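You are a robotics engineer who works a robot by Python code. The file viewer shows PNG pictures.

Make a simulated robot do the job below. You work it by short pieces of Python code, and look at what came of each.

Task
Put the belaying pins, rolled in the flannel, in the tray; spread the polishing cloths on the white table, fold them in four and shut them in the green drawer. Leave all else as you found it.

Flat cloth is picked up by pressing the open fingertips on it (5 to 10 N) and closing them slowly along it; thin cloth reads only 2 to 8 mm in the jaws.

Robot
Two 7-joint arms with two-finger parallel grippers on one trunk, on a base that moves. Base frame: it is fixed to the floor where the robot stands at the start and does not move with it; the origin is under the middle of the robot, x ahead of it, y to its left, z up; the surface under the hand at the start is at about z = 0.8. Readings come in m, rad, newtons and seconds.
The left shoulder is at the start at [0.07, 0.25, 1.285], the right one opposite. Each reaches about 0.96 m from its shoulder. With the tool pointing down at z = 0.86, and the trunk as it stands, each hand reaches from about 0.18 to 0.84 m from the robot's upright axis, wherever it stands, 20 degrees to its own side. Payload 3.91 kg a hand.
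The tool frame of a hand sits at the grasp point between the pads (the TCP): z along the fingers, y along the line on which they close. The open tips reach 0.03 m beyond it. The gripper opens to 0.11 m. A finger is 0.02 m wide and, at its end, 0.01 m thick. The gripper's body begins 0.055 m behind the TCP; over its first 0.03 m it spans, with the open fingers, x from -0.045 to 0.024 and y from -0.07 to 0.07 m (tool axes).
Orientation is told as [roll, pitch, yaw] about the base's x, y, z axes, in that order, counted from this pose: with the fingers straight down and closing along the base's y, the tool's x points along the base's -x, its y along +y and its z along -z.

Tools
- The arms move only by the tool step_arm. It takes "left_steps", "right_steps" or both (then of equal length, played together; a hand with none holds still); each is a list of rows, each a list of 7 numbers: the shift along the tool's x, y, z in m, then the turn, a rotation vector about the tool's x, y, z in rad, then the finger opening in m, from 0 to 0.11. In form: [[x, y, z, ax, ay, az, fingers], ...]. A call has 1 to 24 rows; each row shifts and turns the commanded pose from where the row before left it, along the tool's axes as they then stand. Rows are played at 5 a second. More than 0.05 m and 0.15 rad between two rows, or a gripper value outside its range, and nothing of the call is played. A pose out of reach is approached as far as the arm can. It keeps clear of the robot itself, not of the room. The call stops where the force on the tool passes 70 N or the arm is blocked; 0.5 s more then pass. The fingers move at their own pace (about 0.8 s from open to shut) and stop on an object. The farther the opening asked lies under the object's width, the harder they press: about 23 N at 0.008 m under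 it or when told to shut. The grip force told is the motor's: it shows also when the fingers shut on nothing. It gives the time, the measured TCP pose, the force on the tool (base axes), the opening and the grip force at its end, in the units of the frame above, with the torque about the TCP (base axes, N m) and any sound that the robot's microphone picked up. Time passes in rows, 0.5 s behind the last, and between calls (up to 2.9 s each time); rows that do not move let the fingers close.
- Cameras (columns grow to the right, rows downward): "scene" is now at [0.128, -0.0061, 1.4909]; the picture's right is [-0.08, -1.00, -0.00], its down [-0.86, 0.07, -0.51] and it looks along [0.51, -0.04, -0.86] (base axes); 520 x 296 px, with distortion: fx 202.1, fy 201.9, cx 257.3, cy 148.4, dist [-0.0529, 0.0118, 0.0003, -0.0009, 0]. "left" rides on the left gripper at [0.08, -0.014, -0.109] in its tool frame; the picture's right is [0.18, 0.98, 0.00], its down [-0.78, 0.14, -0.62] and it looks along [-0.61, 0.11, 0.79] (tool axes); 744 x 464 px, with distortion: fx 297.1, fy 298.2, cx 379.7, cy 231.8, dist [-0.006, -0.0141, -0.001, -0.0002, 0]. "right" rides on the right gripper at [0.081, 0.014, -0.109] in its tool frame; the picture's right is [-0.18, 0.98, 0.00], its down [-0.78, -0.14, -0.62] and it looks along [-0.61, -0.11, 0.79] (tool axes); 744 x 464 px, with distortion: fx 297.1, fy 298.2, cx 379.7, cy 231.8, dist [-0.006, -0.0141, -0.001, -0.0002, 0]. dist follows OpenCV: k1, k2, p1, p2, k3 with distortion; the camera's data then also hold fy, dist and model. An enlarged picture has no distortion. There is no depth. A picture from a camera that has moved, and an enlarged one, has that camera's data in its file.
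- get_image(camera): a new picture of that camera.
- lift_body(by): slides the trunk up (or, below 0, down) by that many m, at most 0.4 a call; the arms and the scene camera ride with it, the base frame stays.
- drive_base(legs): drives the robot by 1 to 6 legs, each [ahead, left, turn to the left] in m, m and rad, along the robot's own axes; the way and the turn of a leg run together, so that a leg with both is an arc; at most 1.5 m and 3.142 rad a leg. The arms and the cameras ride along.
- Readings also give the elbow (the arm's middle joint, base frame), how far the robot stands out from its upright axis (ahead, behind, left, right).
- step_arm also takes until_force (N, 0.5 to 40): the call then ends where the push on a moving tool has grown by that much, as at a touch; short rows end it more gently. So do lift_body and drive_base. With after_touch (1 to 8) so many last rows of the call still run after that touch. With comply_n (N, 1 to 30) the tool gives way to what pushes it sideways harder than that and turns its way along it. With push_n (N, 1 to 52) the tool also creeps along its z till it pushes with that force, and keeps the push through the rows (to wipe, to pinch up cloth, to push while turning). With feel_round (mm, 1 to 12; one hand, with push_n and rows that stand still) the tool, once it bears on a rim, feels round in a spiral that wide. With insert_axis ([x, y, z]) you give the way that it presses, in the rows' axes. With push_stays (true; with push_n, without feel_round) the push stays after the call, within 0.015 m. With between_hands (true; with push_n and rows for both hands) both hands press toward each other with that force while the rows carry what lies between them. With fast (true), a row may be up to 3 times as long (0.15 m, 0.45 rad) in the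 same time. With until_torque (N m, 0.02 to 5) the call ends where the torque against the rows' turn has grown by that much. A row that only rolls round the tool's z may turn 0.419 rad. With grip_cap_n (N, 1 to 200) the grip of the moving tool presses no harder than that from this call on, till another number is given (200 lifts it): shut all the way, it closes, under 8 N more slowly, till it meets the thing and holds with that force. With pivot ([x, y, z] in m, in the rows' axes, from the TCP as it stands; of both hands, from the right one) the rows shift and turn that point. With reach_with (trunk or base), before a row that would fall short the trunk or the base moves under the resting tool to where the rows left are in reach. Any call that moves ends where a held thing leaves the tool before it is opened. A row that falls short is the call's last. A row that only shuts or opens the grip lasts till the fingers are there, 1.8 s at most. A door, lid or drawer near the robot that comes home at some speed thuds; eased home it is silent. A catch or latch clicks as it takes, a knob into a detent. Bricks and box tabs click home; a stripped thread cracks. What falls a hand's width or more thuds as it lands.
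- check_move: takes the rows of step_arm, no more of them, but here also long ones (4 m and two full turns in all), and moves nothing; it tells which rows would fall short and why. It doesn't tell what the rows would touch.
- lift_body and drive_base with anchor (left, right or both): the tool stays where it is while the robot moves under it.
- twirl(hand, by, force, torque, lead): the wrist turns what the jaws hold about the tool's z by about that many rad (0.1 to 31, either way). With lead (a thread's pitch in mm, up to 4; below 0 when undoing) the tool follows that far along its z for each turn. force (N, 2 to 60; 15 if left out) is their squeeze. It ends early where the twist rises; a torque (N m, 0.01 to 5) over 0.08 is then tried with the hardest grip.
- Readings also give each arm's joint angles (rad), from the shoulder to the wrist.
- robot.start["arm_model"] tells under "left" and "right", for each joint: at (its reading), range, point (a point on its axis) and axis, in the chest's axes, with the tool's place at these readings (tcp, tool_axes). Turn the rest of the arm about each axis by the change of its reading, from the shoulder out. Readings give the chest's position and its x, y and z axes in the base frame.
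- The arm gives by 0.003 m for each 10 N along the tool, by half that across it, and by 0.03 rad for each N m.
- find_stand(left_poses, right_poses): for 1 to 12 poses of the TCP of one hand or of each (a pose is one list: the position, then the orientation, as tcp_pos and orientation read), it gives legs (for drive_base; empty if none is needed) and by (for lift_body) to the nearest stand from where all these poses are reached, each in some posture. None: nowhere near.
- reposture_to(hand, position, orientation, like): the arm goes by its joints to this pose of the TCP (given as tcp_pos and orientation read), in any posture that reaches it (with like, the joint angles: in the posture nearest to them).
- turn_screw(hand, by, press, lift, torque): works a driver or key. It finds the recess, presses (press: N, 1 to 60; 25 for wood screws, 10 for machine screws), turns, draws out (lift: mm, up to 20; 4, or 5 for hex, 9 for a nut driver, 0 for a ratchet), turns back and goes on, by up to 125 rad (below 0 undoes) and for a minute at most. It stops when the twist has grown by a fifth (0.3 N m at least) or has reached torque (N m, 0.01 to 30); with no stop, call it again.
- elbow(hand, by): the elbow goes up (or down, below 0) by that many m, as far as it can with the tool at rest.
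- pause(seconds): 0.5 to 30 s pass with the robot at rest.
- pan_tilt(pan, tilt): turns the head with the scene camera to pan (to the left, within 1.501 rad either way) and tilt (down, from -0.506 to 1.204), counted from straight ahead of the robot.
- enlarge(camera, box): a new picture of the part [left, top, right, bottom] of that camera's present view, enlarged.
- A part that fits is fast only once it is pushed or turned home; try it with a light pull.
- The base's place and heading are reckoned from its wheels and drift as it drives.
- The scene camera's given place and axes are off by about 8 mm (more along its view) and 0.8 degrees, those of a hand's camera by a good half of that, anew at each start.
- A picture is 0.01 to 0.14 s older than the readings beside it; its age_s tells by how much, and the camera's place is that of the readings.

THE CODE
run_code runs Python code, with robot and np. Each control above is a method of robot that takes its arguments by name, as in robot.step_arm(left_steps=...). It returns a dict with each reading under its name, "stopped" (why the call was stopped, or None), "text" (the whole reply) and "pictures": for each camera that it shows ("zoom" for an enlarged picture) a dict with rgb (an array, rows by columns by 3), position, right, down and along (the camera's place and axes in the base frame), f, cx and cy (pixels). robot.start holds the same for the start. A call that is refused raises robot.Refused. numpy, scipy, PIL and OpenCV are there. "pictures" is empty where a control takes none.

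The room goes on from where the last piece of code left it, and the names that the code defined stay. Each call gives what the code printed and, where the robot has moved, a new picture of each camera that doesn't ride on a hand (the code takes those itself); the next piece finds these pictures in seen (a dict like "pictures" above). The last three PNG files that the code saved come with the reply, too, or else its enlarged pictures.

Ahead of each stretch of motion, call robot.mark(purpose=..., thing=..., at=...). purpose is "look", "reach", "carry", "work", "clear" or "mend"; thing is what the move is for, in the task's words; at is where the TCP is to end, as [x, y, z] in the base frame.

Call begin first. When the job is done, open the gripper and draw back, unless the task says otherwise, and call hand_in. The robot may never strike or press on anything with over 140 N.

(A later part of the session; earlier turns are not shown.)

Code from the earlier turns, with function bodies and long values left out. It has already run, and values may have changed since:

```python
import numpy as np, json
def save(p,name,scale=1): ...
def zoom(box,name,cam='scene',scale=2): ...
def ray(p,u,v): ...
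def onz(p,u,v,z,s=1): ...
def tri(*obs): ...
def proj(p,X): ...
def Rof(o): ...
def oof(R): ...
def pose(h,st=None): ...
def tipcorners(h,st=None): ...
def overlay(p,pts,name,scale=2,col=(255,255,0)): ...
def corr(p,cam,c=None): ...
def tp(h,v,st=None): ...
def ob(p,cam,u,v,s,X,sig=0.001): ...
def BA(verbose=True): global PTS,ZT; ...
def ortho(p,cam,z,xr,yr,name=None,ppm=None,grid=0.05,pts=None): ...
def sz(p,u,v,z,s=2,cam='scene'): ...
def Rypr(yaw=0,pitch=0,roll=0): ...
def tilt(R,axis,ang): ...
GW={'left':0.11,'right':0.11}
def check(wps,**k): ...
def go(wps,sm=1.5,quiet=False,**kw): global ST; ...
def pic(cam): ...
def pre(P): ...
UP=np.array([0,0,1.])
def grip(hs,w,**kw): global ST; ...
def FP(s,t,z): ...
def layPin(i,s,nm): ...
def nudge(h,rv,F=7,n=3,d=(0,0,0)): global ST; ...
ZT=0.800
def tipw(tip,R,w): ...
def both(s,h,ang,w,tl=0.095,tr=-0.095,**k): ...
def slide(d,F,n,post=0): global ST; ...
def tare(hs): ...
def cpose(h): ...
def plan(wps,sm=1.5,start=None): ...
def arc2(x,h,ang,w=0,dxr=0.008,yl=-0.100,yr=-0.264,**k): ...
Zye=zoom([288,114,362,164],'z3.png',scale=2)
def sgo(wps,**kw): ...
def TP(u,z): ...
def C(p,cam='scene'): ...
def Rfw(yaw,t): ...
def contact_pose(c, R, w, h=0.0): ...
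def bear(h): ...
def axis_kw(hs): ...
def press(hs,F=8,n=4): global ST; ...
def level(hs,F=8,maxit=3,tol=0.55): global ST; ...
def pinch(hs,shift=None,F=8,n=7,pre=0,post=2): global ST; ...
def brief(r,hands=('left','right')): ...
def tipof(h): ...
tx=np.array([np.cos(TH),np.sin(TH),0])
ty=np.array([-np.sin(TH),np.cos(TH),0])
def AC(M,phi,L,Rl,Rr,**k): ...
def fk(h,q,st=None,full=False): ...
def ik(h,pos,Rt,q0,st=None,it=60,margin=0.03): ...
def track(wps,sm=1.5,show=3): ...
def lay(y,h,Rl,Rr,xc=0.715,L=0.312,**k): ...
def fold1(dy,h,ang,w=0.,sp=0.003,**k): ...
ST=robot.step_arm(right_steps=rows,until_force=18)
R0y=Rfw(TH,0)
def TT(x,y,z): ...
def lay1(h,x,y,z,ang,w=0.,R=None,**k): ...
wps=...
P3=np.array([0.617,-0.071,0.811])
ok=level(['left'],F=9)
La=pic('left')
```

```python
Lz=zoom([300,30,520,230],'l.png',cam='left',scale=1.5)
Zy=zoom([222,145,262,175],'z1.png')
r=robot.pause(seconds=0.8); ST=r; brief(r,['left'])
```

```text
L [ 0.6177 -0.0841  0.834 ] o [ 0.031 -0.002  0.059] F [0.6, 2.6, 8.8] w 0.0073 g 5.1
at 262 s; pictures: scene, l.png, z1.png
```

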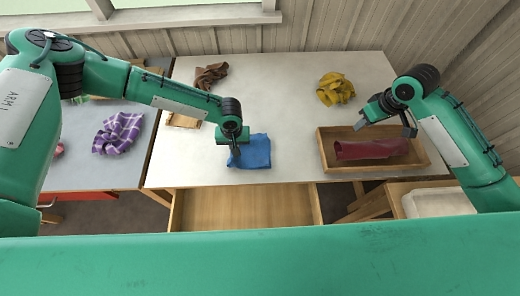

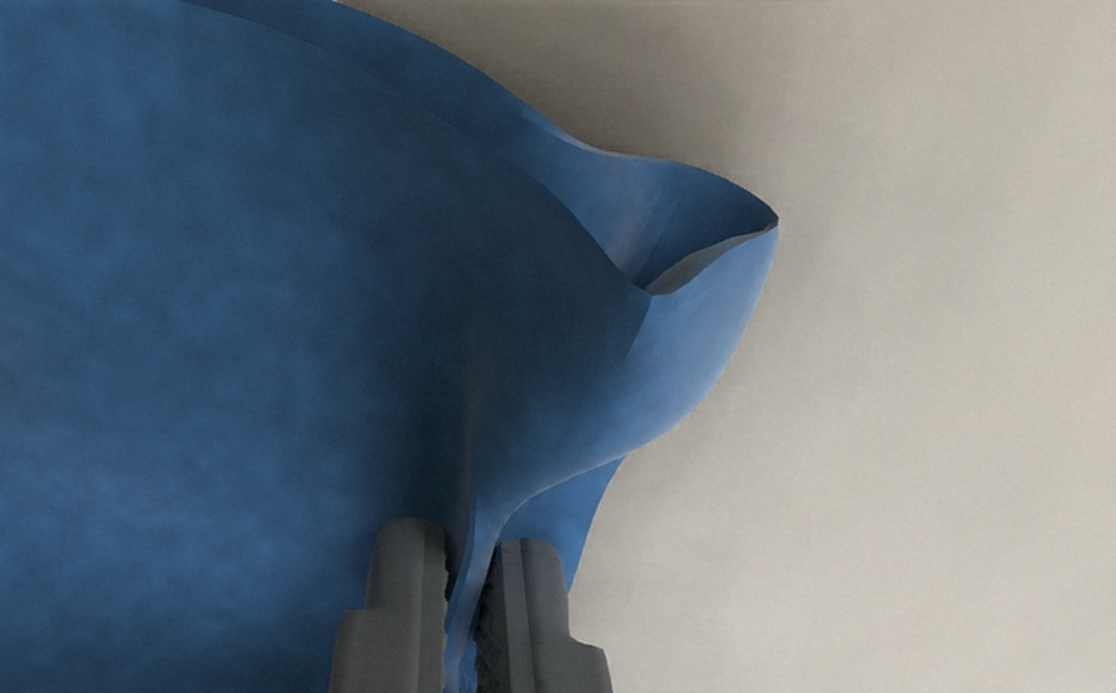

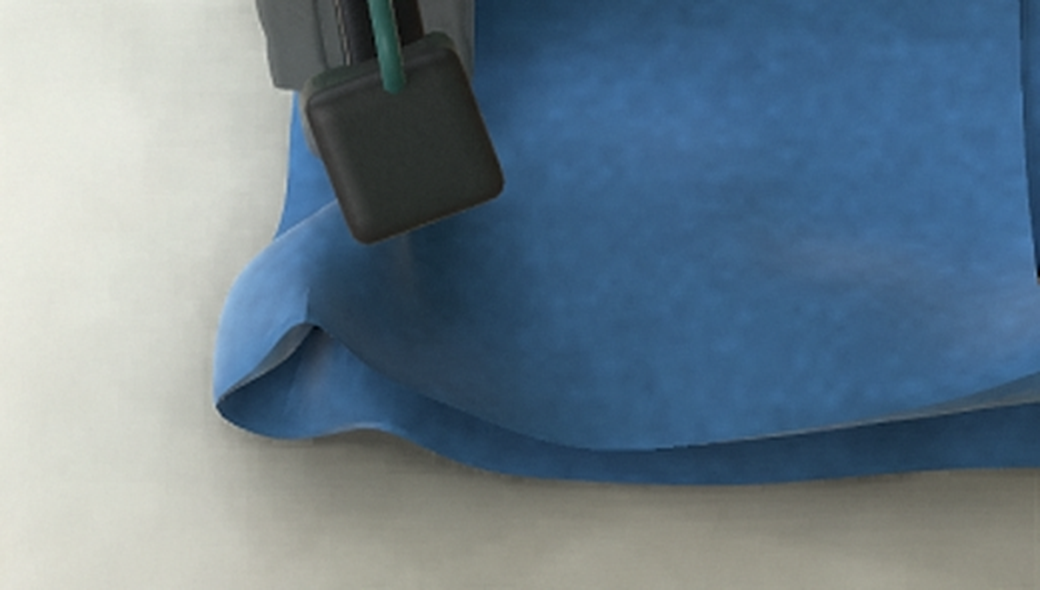

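```python
def unpinch(h,w,shift,F=9,n=6):
    global ST
    _,R=pose(h); d=R.T@np.array(shift,float)/n
    ST=robot.step_arm(**{h+'_steps':[[*map(float,d),0,0,0,float(x)] for x in np.linspace(0.014,w,n)]+[[0,0,0,0,0,0,w]]},push_n=F); GW[h]=w; brief(ST,[h])
robot.mark(purpose="mend",thing="the folded blue polishing cloth",at=(pose('left')[0]+ty*0.012).tolist())
unpinch('left',0.045,ty*0.012)
La=pic('left'); save(La,'l.png',1)
Zx=zoom([195,105,315,200],'z1.png')
```

```text
L [ 0.6167 -0.0748  0.8333] o [ 0.024 -0.002  0.059] F [0.6, -2.3, 8.5] w 0.0445 g 0.1
at 264 s; pictures: scene, l.png, z1.png
```

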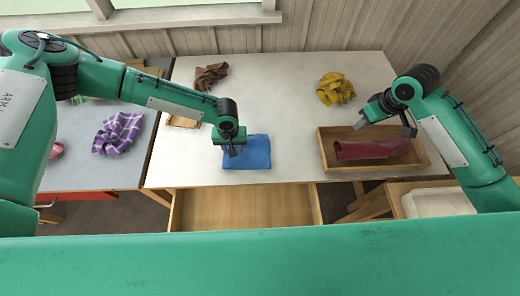

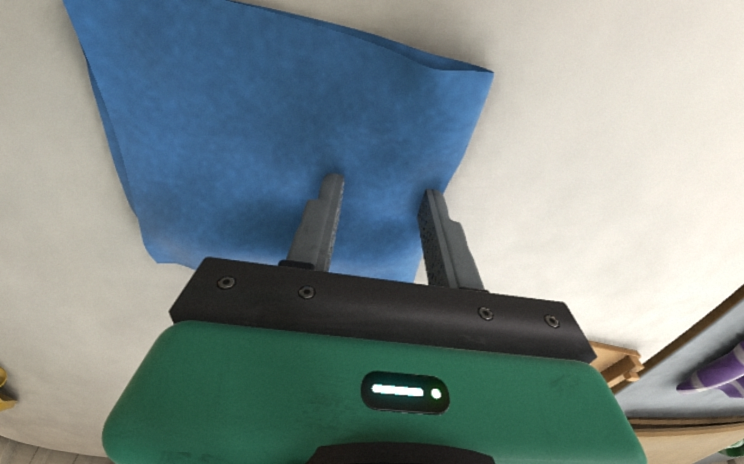

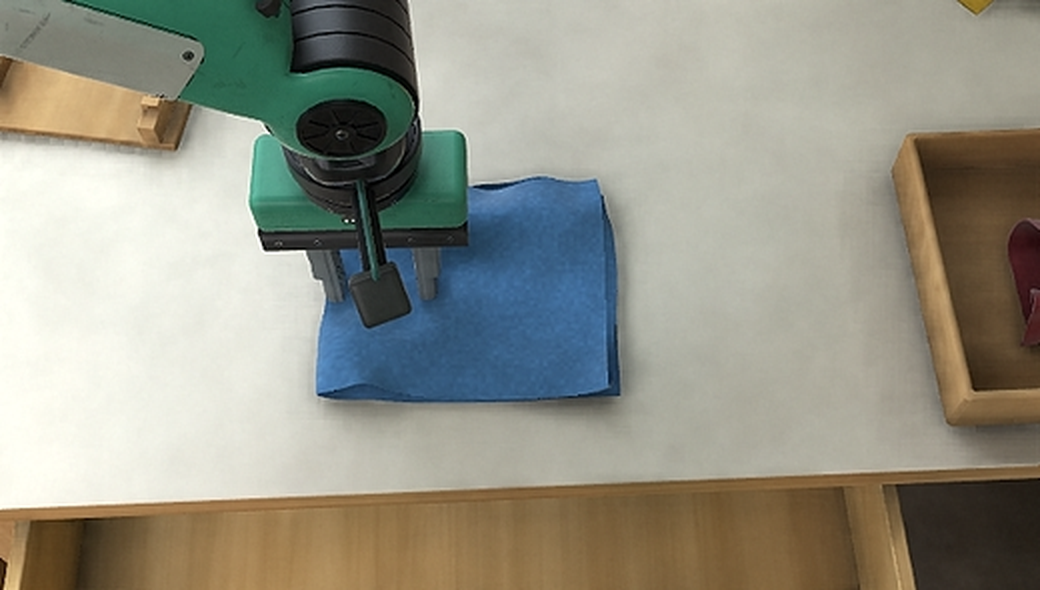

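```python
R3=tilt(R0y,tx,-0.065); P3=np.array([0.617,-0.053,0.808])
robot.mark(purpose="mend",thing="the folded blue polishing cloth",at=(P3+UP*0.025).tolist())
t0=tipof('left')
r=sgo([dict(left=tipw(t0+UP*0.016,R0y,0.045),n=2),dict(left=tipw(P3+UP*0.012,R3,0.042),n=2),dict(left=tipw(P3,R3,0.042),n=1.5)],sm=1)
tare(['left']); press('left',9,4); print(bear('left')[0]/0.025)
La=pic('left'); save(La,'l0.png',1)
pinch('left',n=6,F=9,shift=-ty*0.017)
La=pic('left'); save(La,'l.png',1)
Zx=zoom([195,105,315,200],'z1.png')
```

```text
rows 7
L [ 0.6168 -0.0479  0.8382] o [-0.065  0.005  0.066] F [0.1, 0.1, 0.2] w 0.042 g 0.3
L [ 0.6169 -0.0487  0.8305] o [-0.061  0.003  0.066] F [-1.1, 2.8, 12.8] w 0.042 g 0.5
0.6752721593025153
L [ 0.6182 -0.0644  0.8309] o [-0.068  0.003  0.073] F [-0.1, 2.4, 8.1] w 0.0069 g 9.0
at 268 s; pictures: scene, l0.png, l.png, z1.png
```

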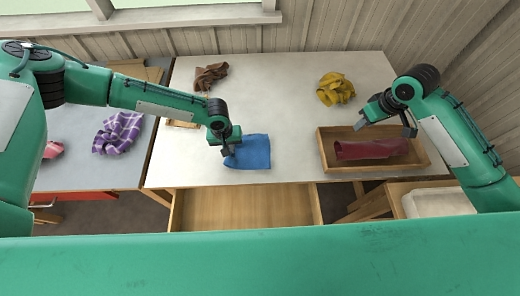

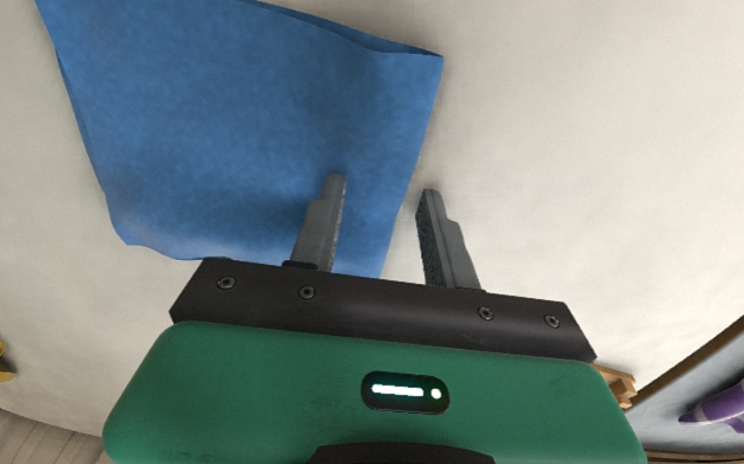

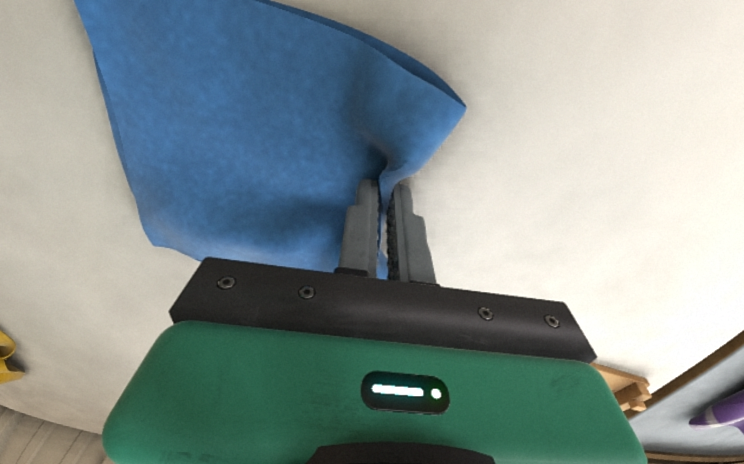

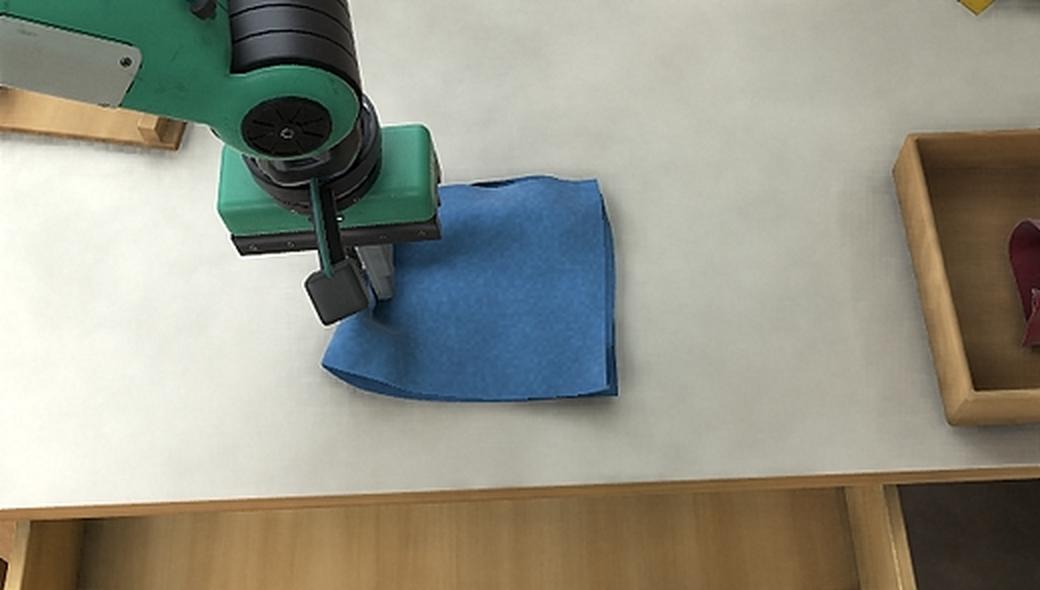

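```python
t0=tipof('left')
robot.mark(purpose="carry",thing="the folded blue polishing cloth",at=TT(0.40,0.07,0.735).tolist())
wps=[dict(left=tipw(t0+UP*0.003,R3,0),n=3),dict(left=tipw(t0+UP*0.09-ty*0.03,R0y,0),v=0.025),dict(left=tipw(t0+UP*0.175-ty*0.04,R0y,0),v=0.025),
     lay1('left',0.42,-0.09,0.975,0,v=0.03),lay1('left',0.40,-0.085,0.87,0,v=0.03)]
r=sgo(wps); print(ST['left_joint angles'])
La=pic('left'); save(La,'l.png',1)
Zd=zoom([150,135,330,250],'z1.png')
```

```text
rows 23
L [ 0.3946 -0.0862  0.9007] o [0.004 0.    0.061] F [-0.1, 0.2, 0.0] w 0.0036 g 22.8
[1.52, 0.316, -2.236, 2.36, 1.016, -1.154, 2.169]
at 274 s; pictures: scene, l.png, z1.png
```

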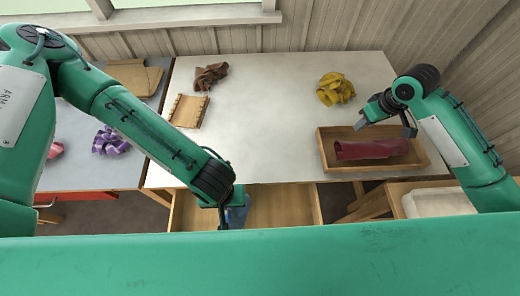

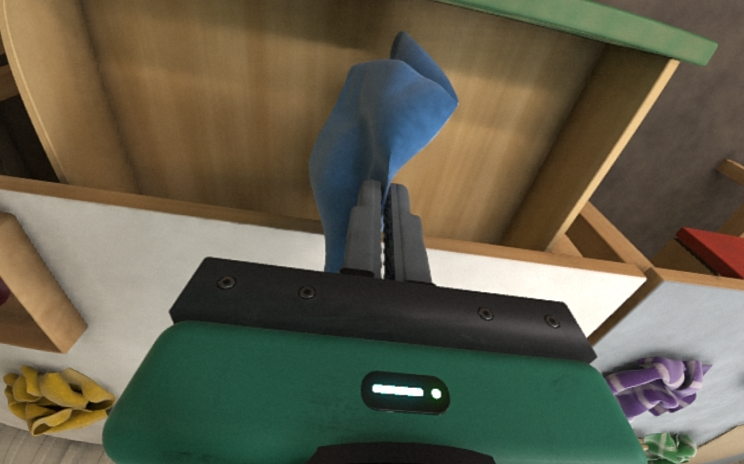

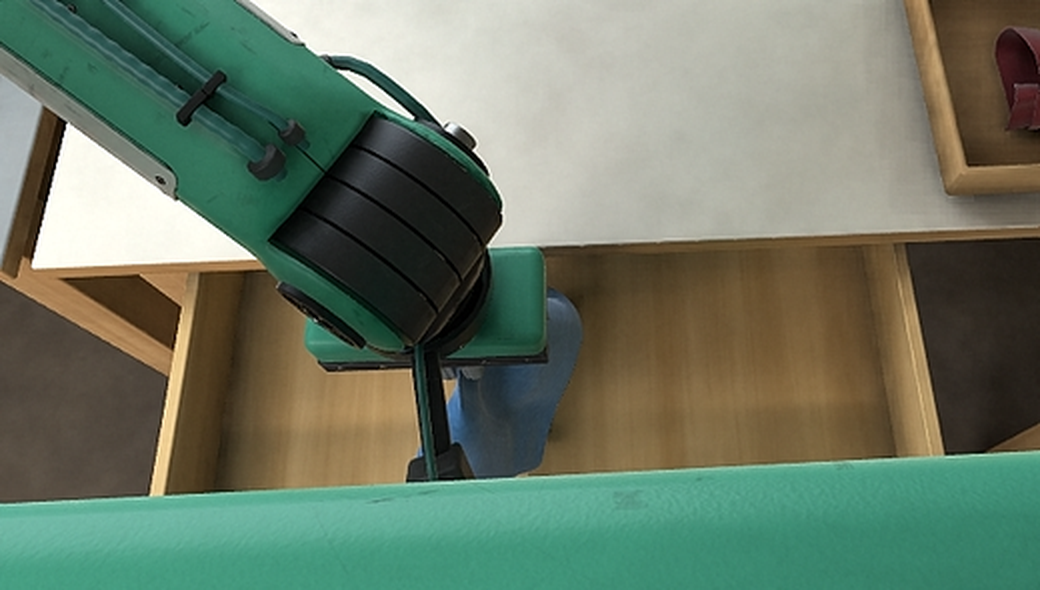

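```python
cl=C(La,'left')
for z in (0.68,0.69,0.70): print(z,onz(cl,606,48,z),onz(cl,505,237,z),onz(cl,100,60,z),onz(cl,137,192,z))
print('front top',onz(cl,672,60,0.755),onz(cl,672,60,0.765))
wps=[lay1('left',0.40,-0.125,0.852,0,v=0.015),lay1('left',0.40,-0.095,0.828,-0.03,v=0.015),lay1('left',0.40,-0.01,0.765,-0.12,v=0.02),lay1('left',0.40,0.055,0.718,-0.2,v=0.018)]
r=sgo(wps); print(ST['left_joint angles'])
La=pic('left'); save(La,'l.png',1)
Zd=zoom([150,135,330,250],'z1.png')
```

```text
0.68 [0.2893 0.1141 0.68  ] [0.5288 0.1338 0.68  ] [ 0.4214 -0.3731  0.68  ] [ 0.579  -0.3702  0.68  ]
0.69 [0.2899 0.1074 0.69  ] [0.5223 0.1266 0.69  ] [ 0.4181 -0.3652  0.69  ] [ 0.571  -0.3624  0.69  ]
0.7 [0.2906 0.1008 0.7   ] [0.5158 0.1194 0.7   ] [ 0.4148 -0.3573  0.7   ] [ 0.563  -0.3546  0.7   ]
front top [0.2857 0.1217 0.755 ] [0.2867 0.1128 0.765 ]
rows 17
L [0.3859 0.0606 0.7473] o [-0.199  0.     0.059] F [0.3, 0.0, 0.2] w 0.0036 g 23.3
[1.051, 0.935, -2.189, 2.129, 0.593, -0.792, 1.606]
at 280 s; pictures: scene, l.png, z1.png
```

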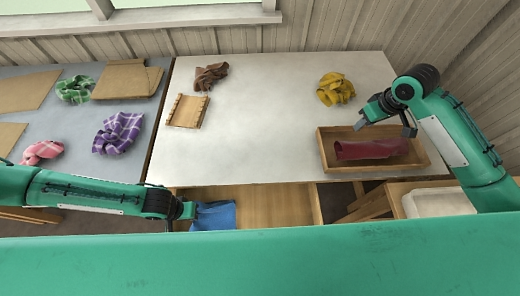

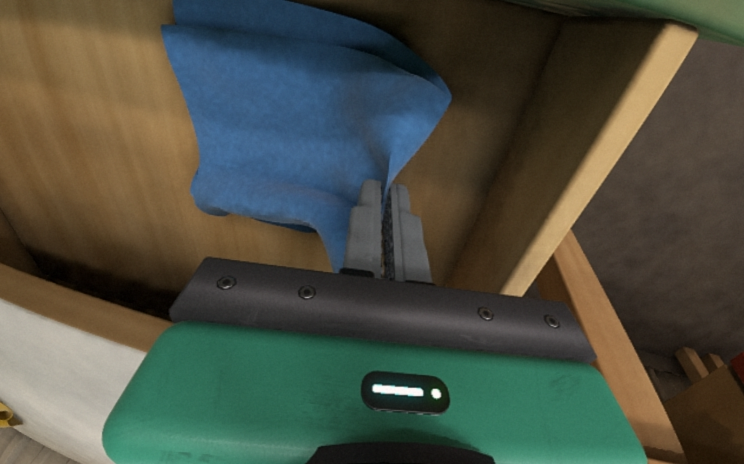

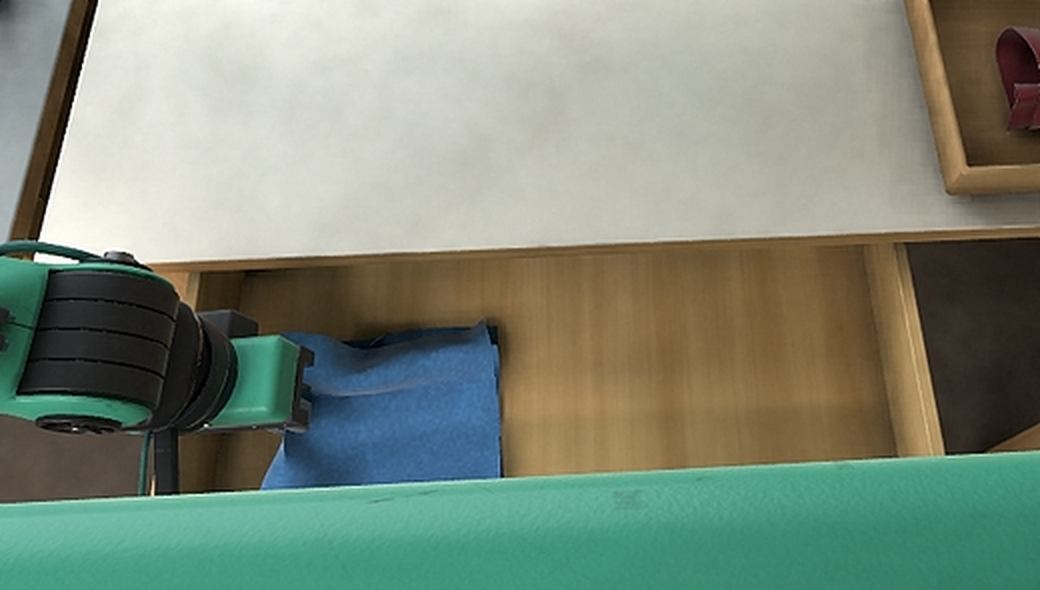

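```python
r=go([lay1('left',0.40,0.068,0.700,-0.2,v=0.008),lay1('left',0.40,0.069,0.686,-0.2,v=0.005)],sm=0.5,until_force=3)
print(tipof('left'))
La=pic('left'); save(La,'l.png',1); ortho(La,'left',0.695,[0.28,0.52],[-0.14,0.14],'z2.png',grid=0.02)
```

```text
rows 7
L [0.3842 0.0743 0.7202] o [-0.201  0.002  0.068] F [0.2, 0.1, 0.6] w 0.0036 g 22.9
STOPPED: stopped in row 7 (left hand): the force on the tool changed by as much as was asked; the commanded pose now lies on the row's line, as far along as the tool got
[0.3845 0.0683 0.6908]
at 282 s; pictures: scene, l.png, z2.png
```

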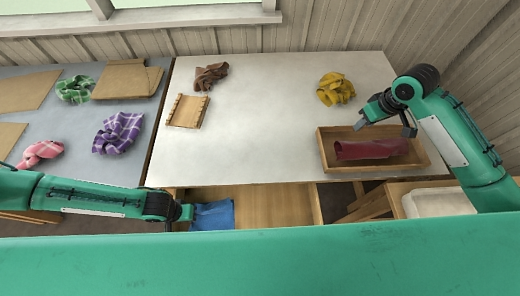

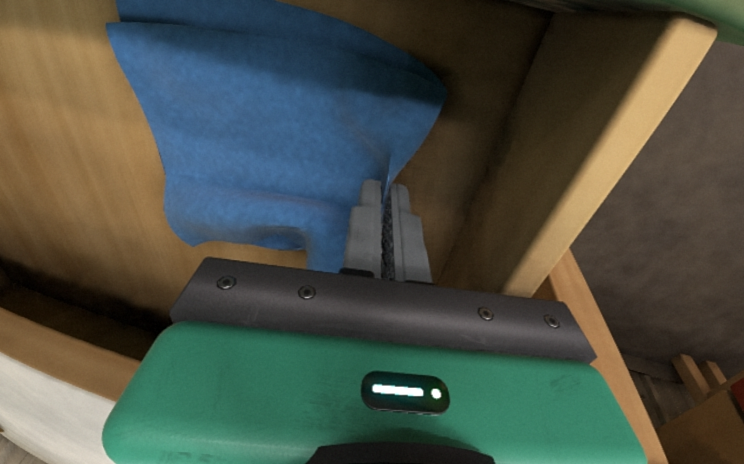

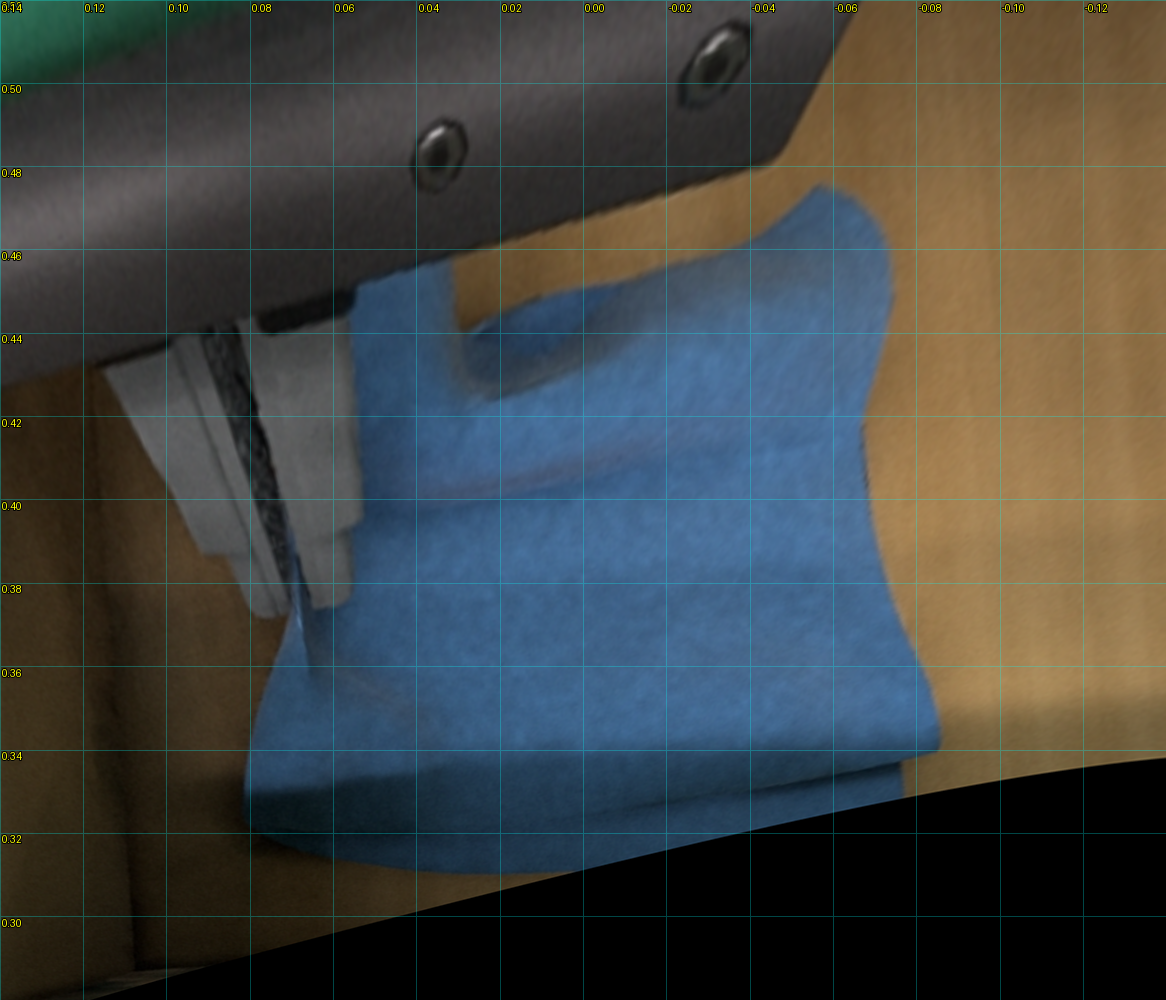

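```python
robot.mark(purpose="clear",thing="the folded blue polishing cloth",at=TT(0.40,0.0,0.87).tolist())
GW['left']=0.004
r=sgo([lay1('left',0.40,0.076,0.697,-0.17,w=0.022,n=3),lay1('left',0.40,0.075,0.745,-0.1,w=0.024,v=0.02),lay1('left',0.42,0.03,0.84,0,w=0.03)])
La=pic('left'); save(La,'l.png',1.5); ortho(La,'left',0.695,[0.28,0.52],[-0.14,0.14],'z2.png',grid=0.02)
Zd=zoom([170,175,260,240],'z1.png')
```

```text
rows 10
L [0.4071 0.0293 0.8707] o [-0.005 -0.004  0.061] F [0.2, 0.1, -0.1] w 0.0307 g 0.1
at 285 s; pictures: scene, l.png, z2.png, z1.png
```

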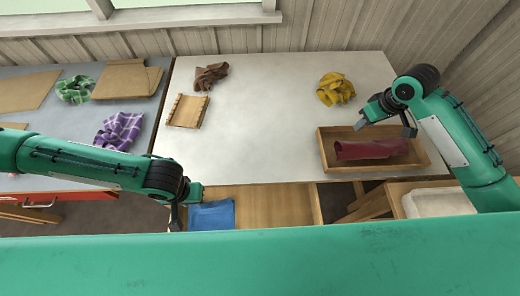

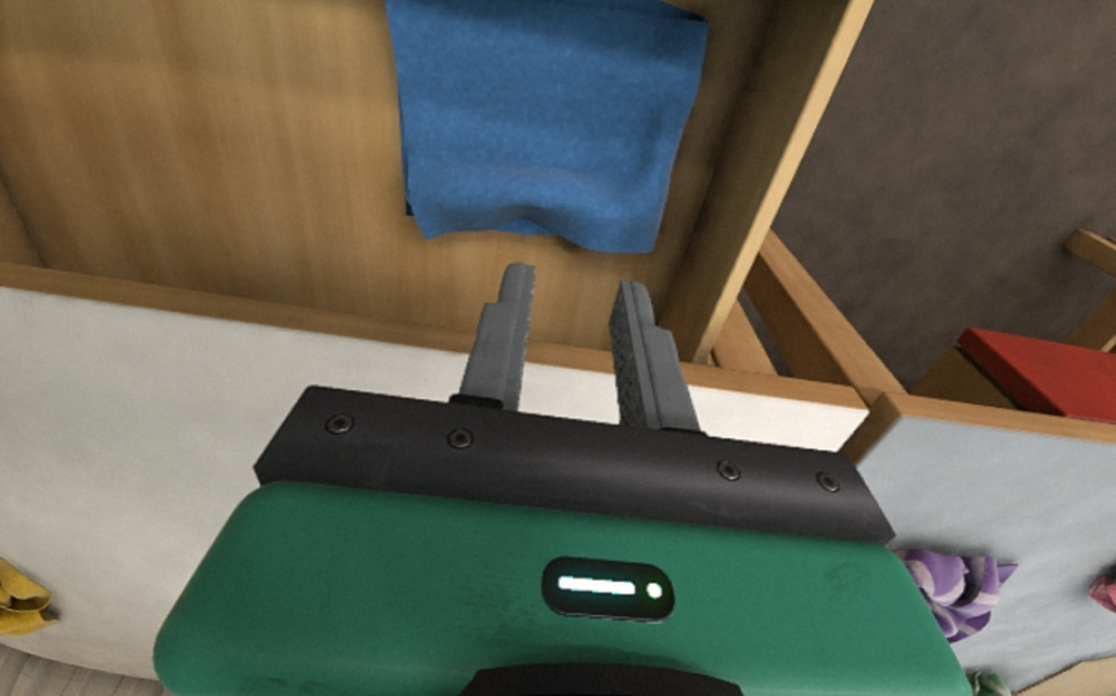

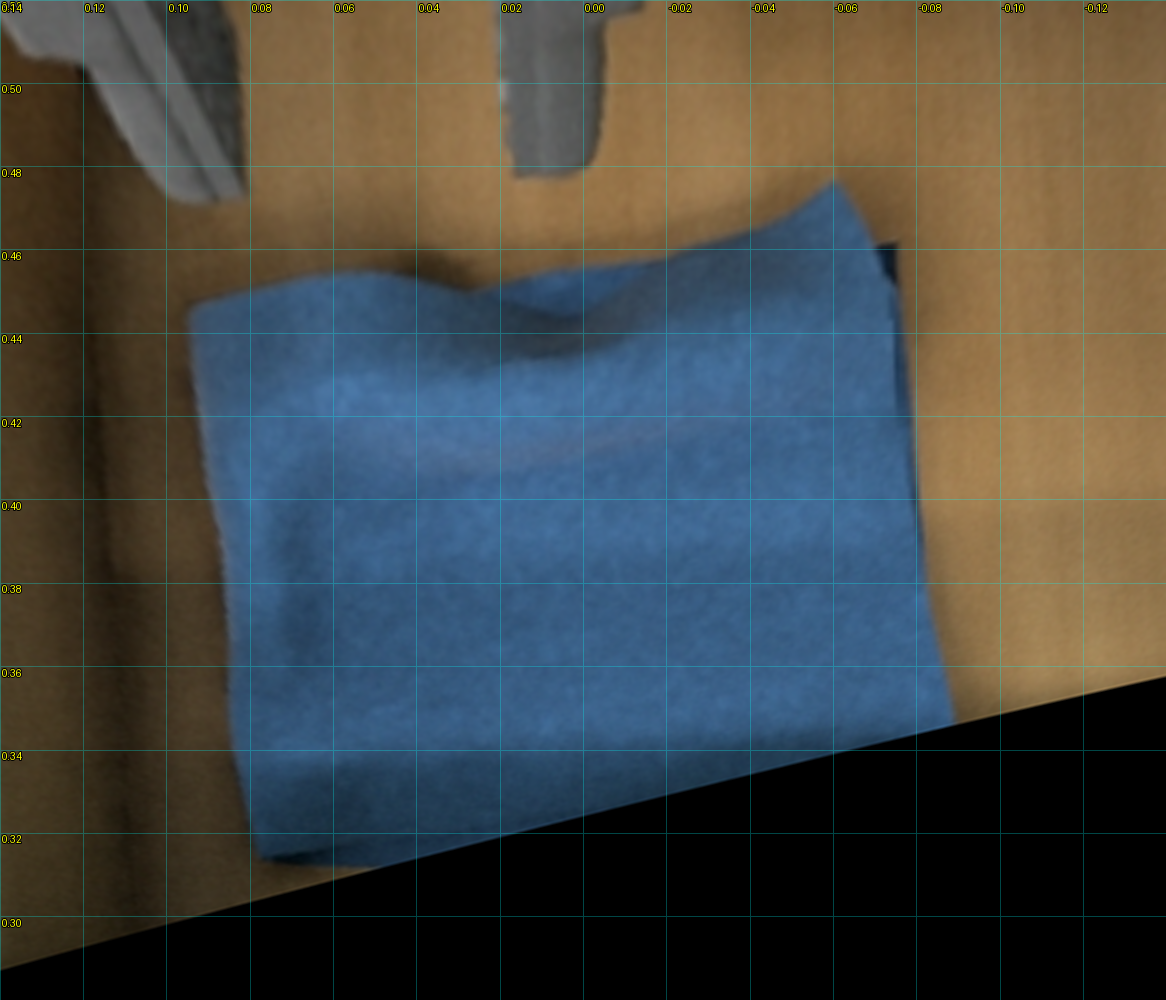

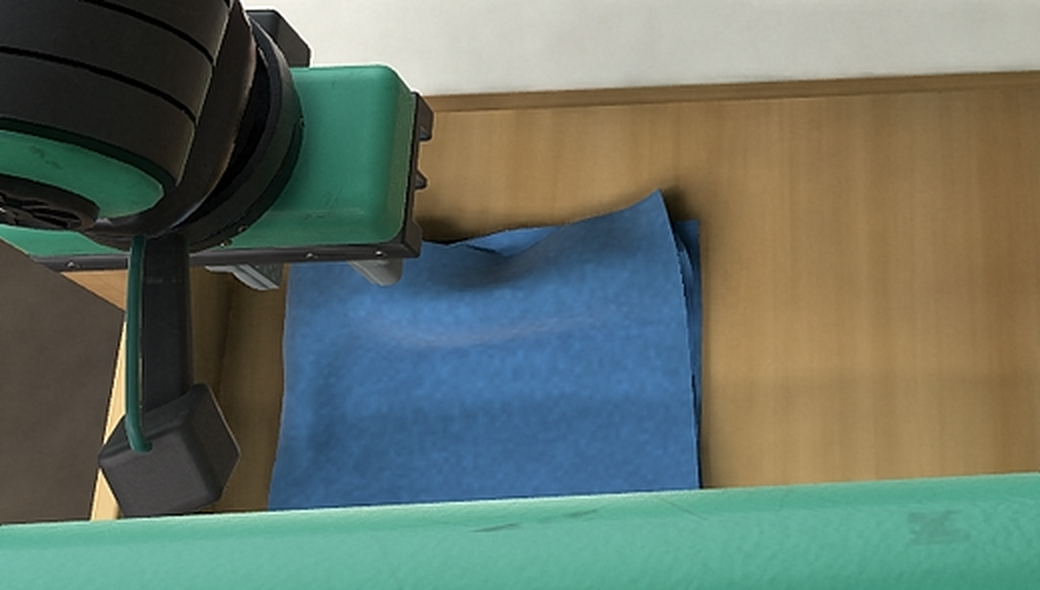

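```python
Zy=zoom([305,62,368,118],'z1.png')
ortho(Zye,'scene',0.803,[0.82,1.10],[-0.66,-0.38],'z2.png',grid=0.02)
Ra=pic('right'); Rz=zoom([240,150,460,290],'r.png',cam='right',scale=1.5)
```

```text
at 285 s; pictures: z1.png, z2.png, r.png
```

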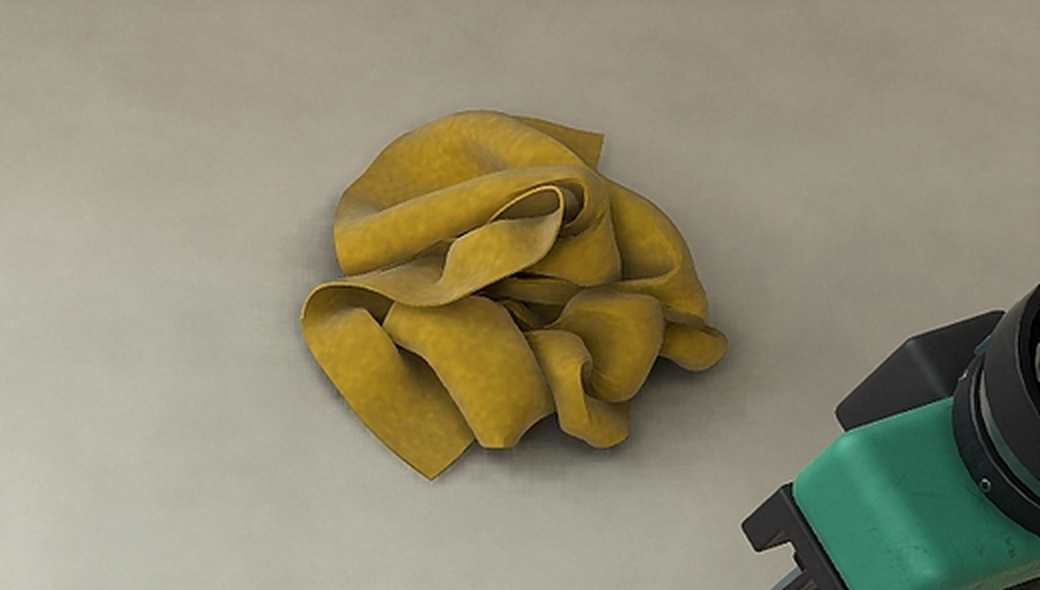

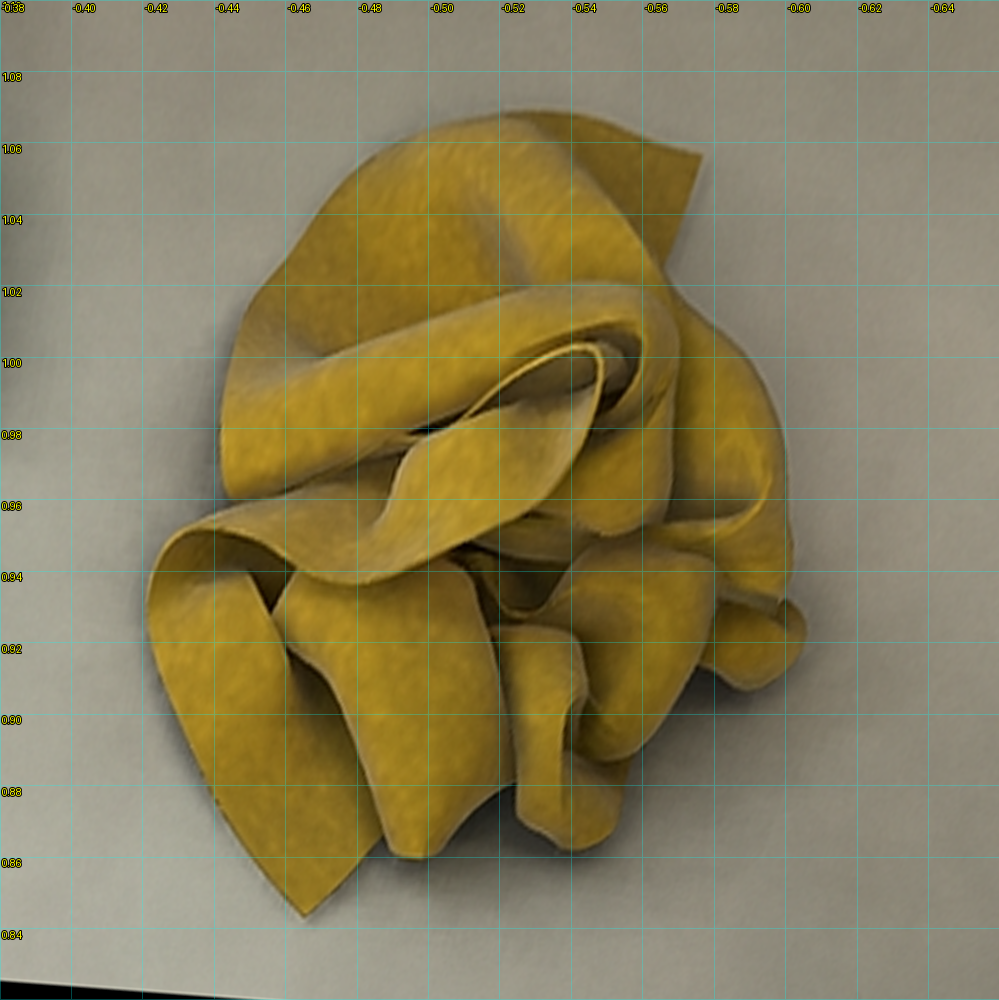

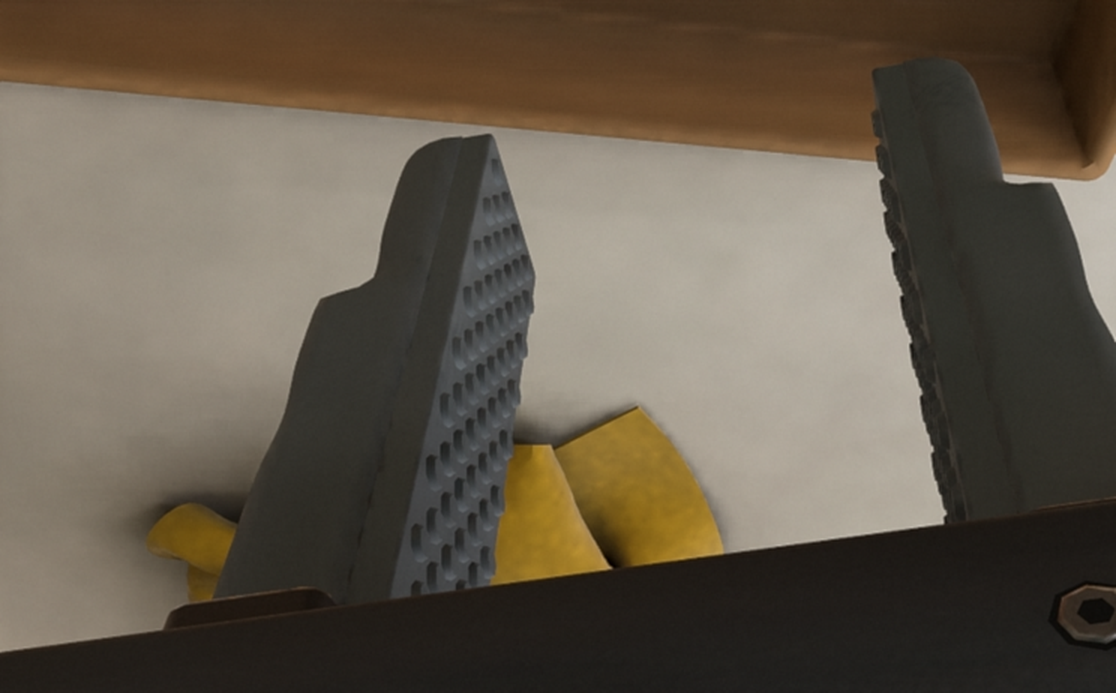

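```python
import inspect
p=pic('scene'); save(p,'scene.png',2)
pz=zoom([295,52,378,128],'yel.png')
pb=zoom([150,40,260,125],'brown.png')
print(pose('left')[0],pose('right')[0])
```

```text
[0.4071 0.0293 0.8707] [ 0.6373 -0.5016  0.974 ]
at 285 s; pictures: scene.png, yel.png, brown.png
```

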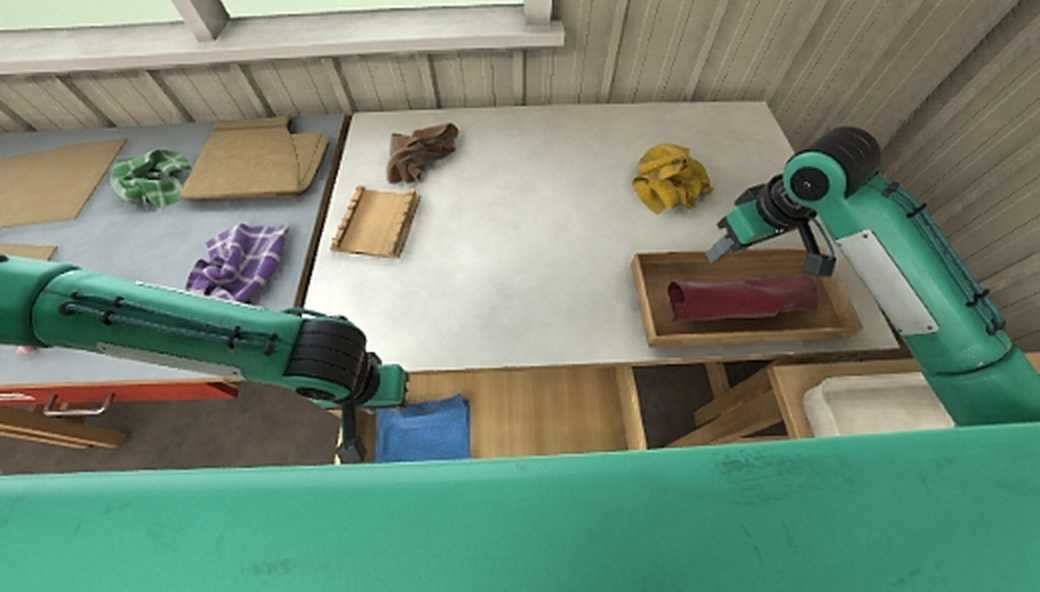

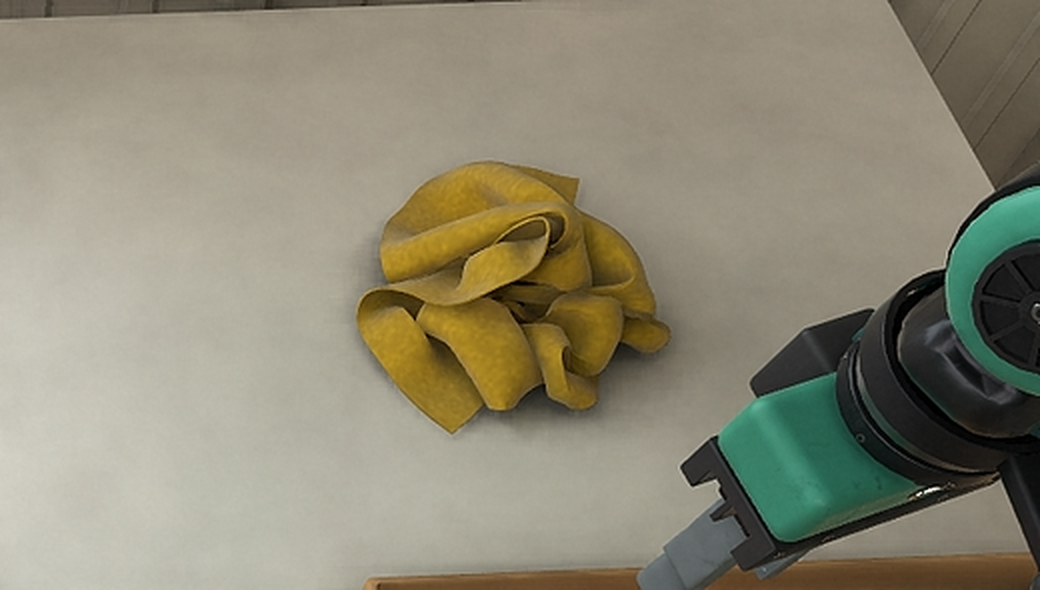

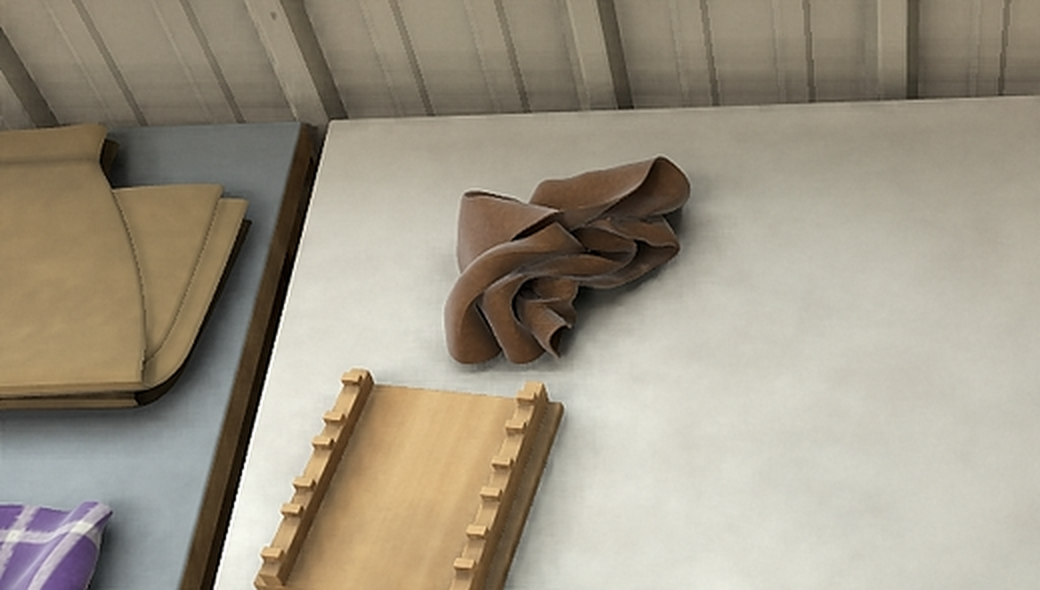

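```python
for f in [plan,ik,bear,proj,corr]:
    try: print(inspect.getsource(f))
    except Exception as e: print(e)
print(ST['text'])
pr=pic('right'); save(pr,'r.png',1.5)
ortho(pz,'scene',0.803,[0.80,1.08],[-0.68,-0.36],'yo.png')
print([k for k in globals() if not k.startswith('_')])
```

```text
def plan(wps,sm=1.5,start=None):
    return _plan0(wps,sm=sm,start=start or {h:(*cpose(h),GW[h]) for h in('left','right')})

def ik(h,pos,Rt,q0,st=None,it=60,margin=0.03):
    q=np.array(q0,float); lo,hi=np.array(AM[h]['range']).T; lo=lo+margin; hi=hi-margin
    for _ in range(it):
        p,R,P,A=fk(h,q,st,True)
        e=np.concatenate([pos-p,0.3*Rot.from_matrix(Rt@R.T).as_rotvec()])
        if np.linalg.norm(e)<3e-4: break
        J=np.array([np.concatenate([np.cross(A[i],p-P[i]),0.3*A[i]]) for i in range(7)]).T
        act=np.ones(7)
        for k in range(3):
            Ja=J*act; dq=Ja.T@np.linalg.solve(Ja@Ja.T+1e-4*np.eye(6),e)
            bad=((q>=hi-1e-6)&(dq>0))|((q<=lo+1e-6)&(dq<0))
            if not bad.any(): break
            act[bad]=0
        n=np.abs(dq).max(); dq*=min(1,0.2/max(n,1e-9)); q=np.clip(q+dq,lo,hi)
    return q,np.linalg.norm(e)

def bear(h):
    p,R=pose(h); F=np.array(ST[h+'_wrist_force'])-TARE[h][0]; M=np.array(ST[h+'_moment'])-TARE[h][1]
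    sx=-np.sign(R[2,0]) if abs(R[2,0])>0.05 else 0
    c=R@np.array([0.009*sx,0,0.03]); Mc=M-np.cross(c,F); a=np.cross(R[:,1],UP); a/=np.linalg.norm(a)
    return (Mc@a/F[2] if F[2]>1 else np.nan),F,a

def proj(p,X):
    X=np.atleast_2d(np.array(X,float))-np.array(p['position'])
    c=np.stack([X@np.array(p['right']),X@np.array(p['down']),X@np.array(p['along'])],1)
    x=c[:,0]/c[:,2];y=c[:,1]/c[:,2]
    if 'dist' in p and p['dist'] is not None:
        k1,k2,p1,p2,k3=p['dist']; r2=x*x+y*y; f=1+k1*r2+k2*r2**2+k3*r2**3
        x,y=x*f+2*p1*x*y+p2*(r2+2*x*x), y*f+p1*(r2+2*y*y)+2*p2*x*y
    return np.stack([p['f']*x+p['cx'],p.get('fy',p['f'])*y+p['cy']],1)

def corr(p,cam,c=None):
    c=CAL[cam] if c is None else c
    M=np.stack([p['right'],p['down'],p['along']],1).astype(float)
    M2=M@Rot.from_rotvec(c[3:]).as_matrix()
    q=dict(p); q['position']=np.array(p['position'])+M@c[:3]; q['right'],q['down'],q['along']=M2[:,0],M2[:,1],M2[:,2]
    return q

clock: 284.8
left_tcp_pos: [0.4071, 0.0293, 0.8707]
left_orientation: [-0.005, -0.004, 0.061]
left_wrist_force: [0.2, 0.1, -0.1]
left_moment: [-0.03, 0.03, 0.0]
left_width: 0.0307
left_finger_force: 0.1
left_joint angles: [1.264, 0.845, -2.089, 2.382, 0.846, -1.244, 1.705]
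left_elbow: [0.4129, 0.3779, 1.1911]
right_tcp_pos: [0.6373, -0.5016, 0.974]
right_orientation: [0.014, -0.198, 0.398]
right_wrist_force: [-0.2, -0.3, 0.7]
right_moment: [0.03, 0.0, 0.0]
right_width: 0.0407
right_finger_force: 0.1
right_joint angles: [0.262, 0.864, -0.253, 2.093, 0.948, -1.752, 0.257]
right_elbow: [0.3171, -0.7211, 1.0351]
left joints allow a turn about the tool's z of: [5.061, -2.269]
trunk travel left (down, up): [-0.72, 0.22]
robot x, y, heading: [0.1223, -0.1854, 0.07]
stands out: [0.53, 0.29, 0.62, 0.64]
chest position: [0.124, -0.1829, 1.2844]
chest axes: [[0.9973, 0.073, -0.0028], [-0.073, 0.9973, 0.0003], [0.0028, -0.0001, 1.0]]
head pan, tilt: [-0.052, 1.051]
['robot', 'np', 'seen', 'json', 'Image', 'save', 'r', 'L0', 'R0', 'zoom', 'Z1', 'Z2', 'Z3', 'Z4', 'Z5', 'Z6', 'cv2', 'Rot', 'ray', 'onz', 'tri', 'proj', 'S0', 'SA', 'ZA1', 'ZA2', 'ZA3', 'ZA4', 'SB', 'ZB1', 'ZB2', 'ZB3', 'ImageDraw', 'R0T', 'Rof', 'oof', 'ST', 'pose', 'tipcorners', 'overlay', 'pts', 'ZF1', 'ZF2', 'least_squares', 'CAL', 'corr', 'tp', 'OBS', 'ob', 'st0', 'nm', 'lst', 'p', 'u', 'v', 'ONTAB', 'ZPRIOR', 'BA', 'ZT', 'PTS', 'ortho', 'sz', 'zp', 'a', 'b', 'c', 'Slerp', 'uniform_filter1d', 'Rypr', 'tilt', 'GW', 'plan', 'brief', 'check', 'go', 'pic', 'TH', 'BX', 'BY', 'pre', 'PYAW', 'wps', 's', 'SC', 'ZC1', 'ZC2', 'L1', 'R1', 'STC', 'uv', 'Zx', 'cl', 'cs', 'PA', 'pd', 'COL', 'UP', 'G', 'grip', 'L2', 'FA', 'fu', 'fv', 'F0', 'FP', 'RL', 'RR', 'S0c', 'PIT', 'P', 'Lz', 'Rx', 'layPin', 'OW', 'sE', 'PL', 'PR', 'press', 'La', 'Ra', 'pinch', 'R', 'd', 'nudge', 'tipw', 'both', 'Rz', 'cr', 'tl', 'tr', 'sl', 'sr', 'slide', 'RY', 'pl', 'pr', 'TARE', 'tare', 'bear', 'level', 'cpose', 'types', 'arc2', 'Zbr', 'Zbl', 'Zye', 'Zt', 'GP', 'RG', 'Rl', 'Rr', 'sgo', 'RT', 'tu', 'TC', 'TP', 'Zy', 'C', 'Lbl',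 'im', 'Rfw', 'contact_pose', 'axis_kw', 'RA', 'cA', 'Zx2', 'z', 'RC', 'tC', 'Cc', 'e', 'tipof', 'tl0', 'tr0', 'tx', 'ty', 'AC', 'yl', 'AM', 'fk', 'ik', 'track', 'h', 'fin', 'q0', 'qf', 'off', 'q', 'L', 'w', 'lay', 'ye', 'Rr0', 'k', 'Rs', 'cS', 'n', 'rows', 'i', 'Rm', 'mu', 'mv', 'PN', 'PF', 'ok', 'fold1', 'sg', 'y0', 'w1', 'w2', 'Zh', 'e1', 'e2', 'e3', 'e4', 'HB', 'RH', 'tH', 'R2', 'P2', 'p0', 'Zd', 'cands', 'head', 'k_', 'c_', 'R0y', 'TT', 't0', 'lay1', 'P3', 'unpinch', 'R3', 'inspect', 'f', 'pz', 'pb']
at 285 s; pictures: r.png, yo.png
```

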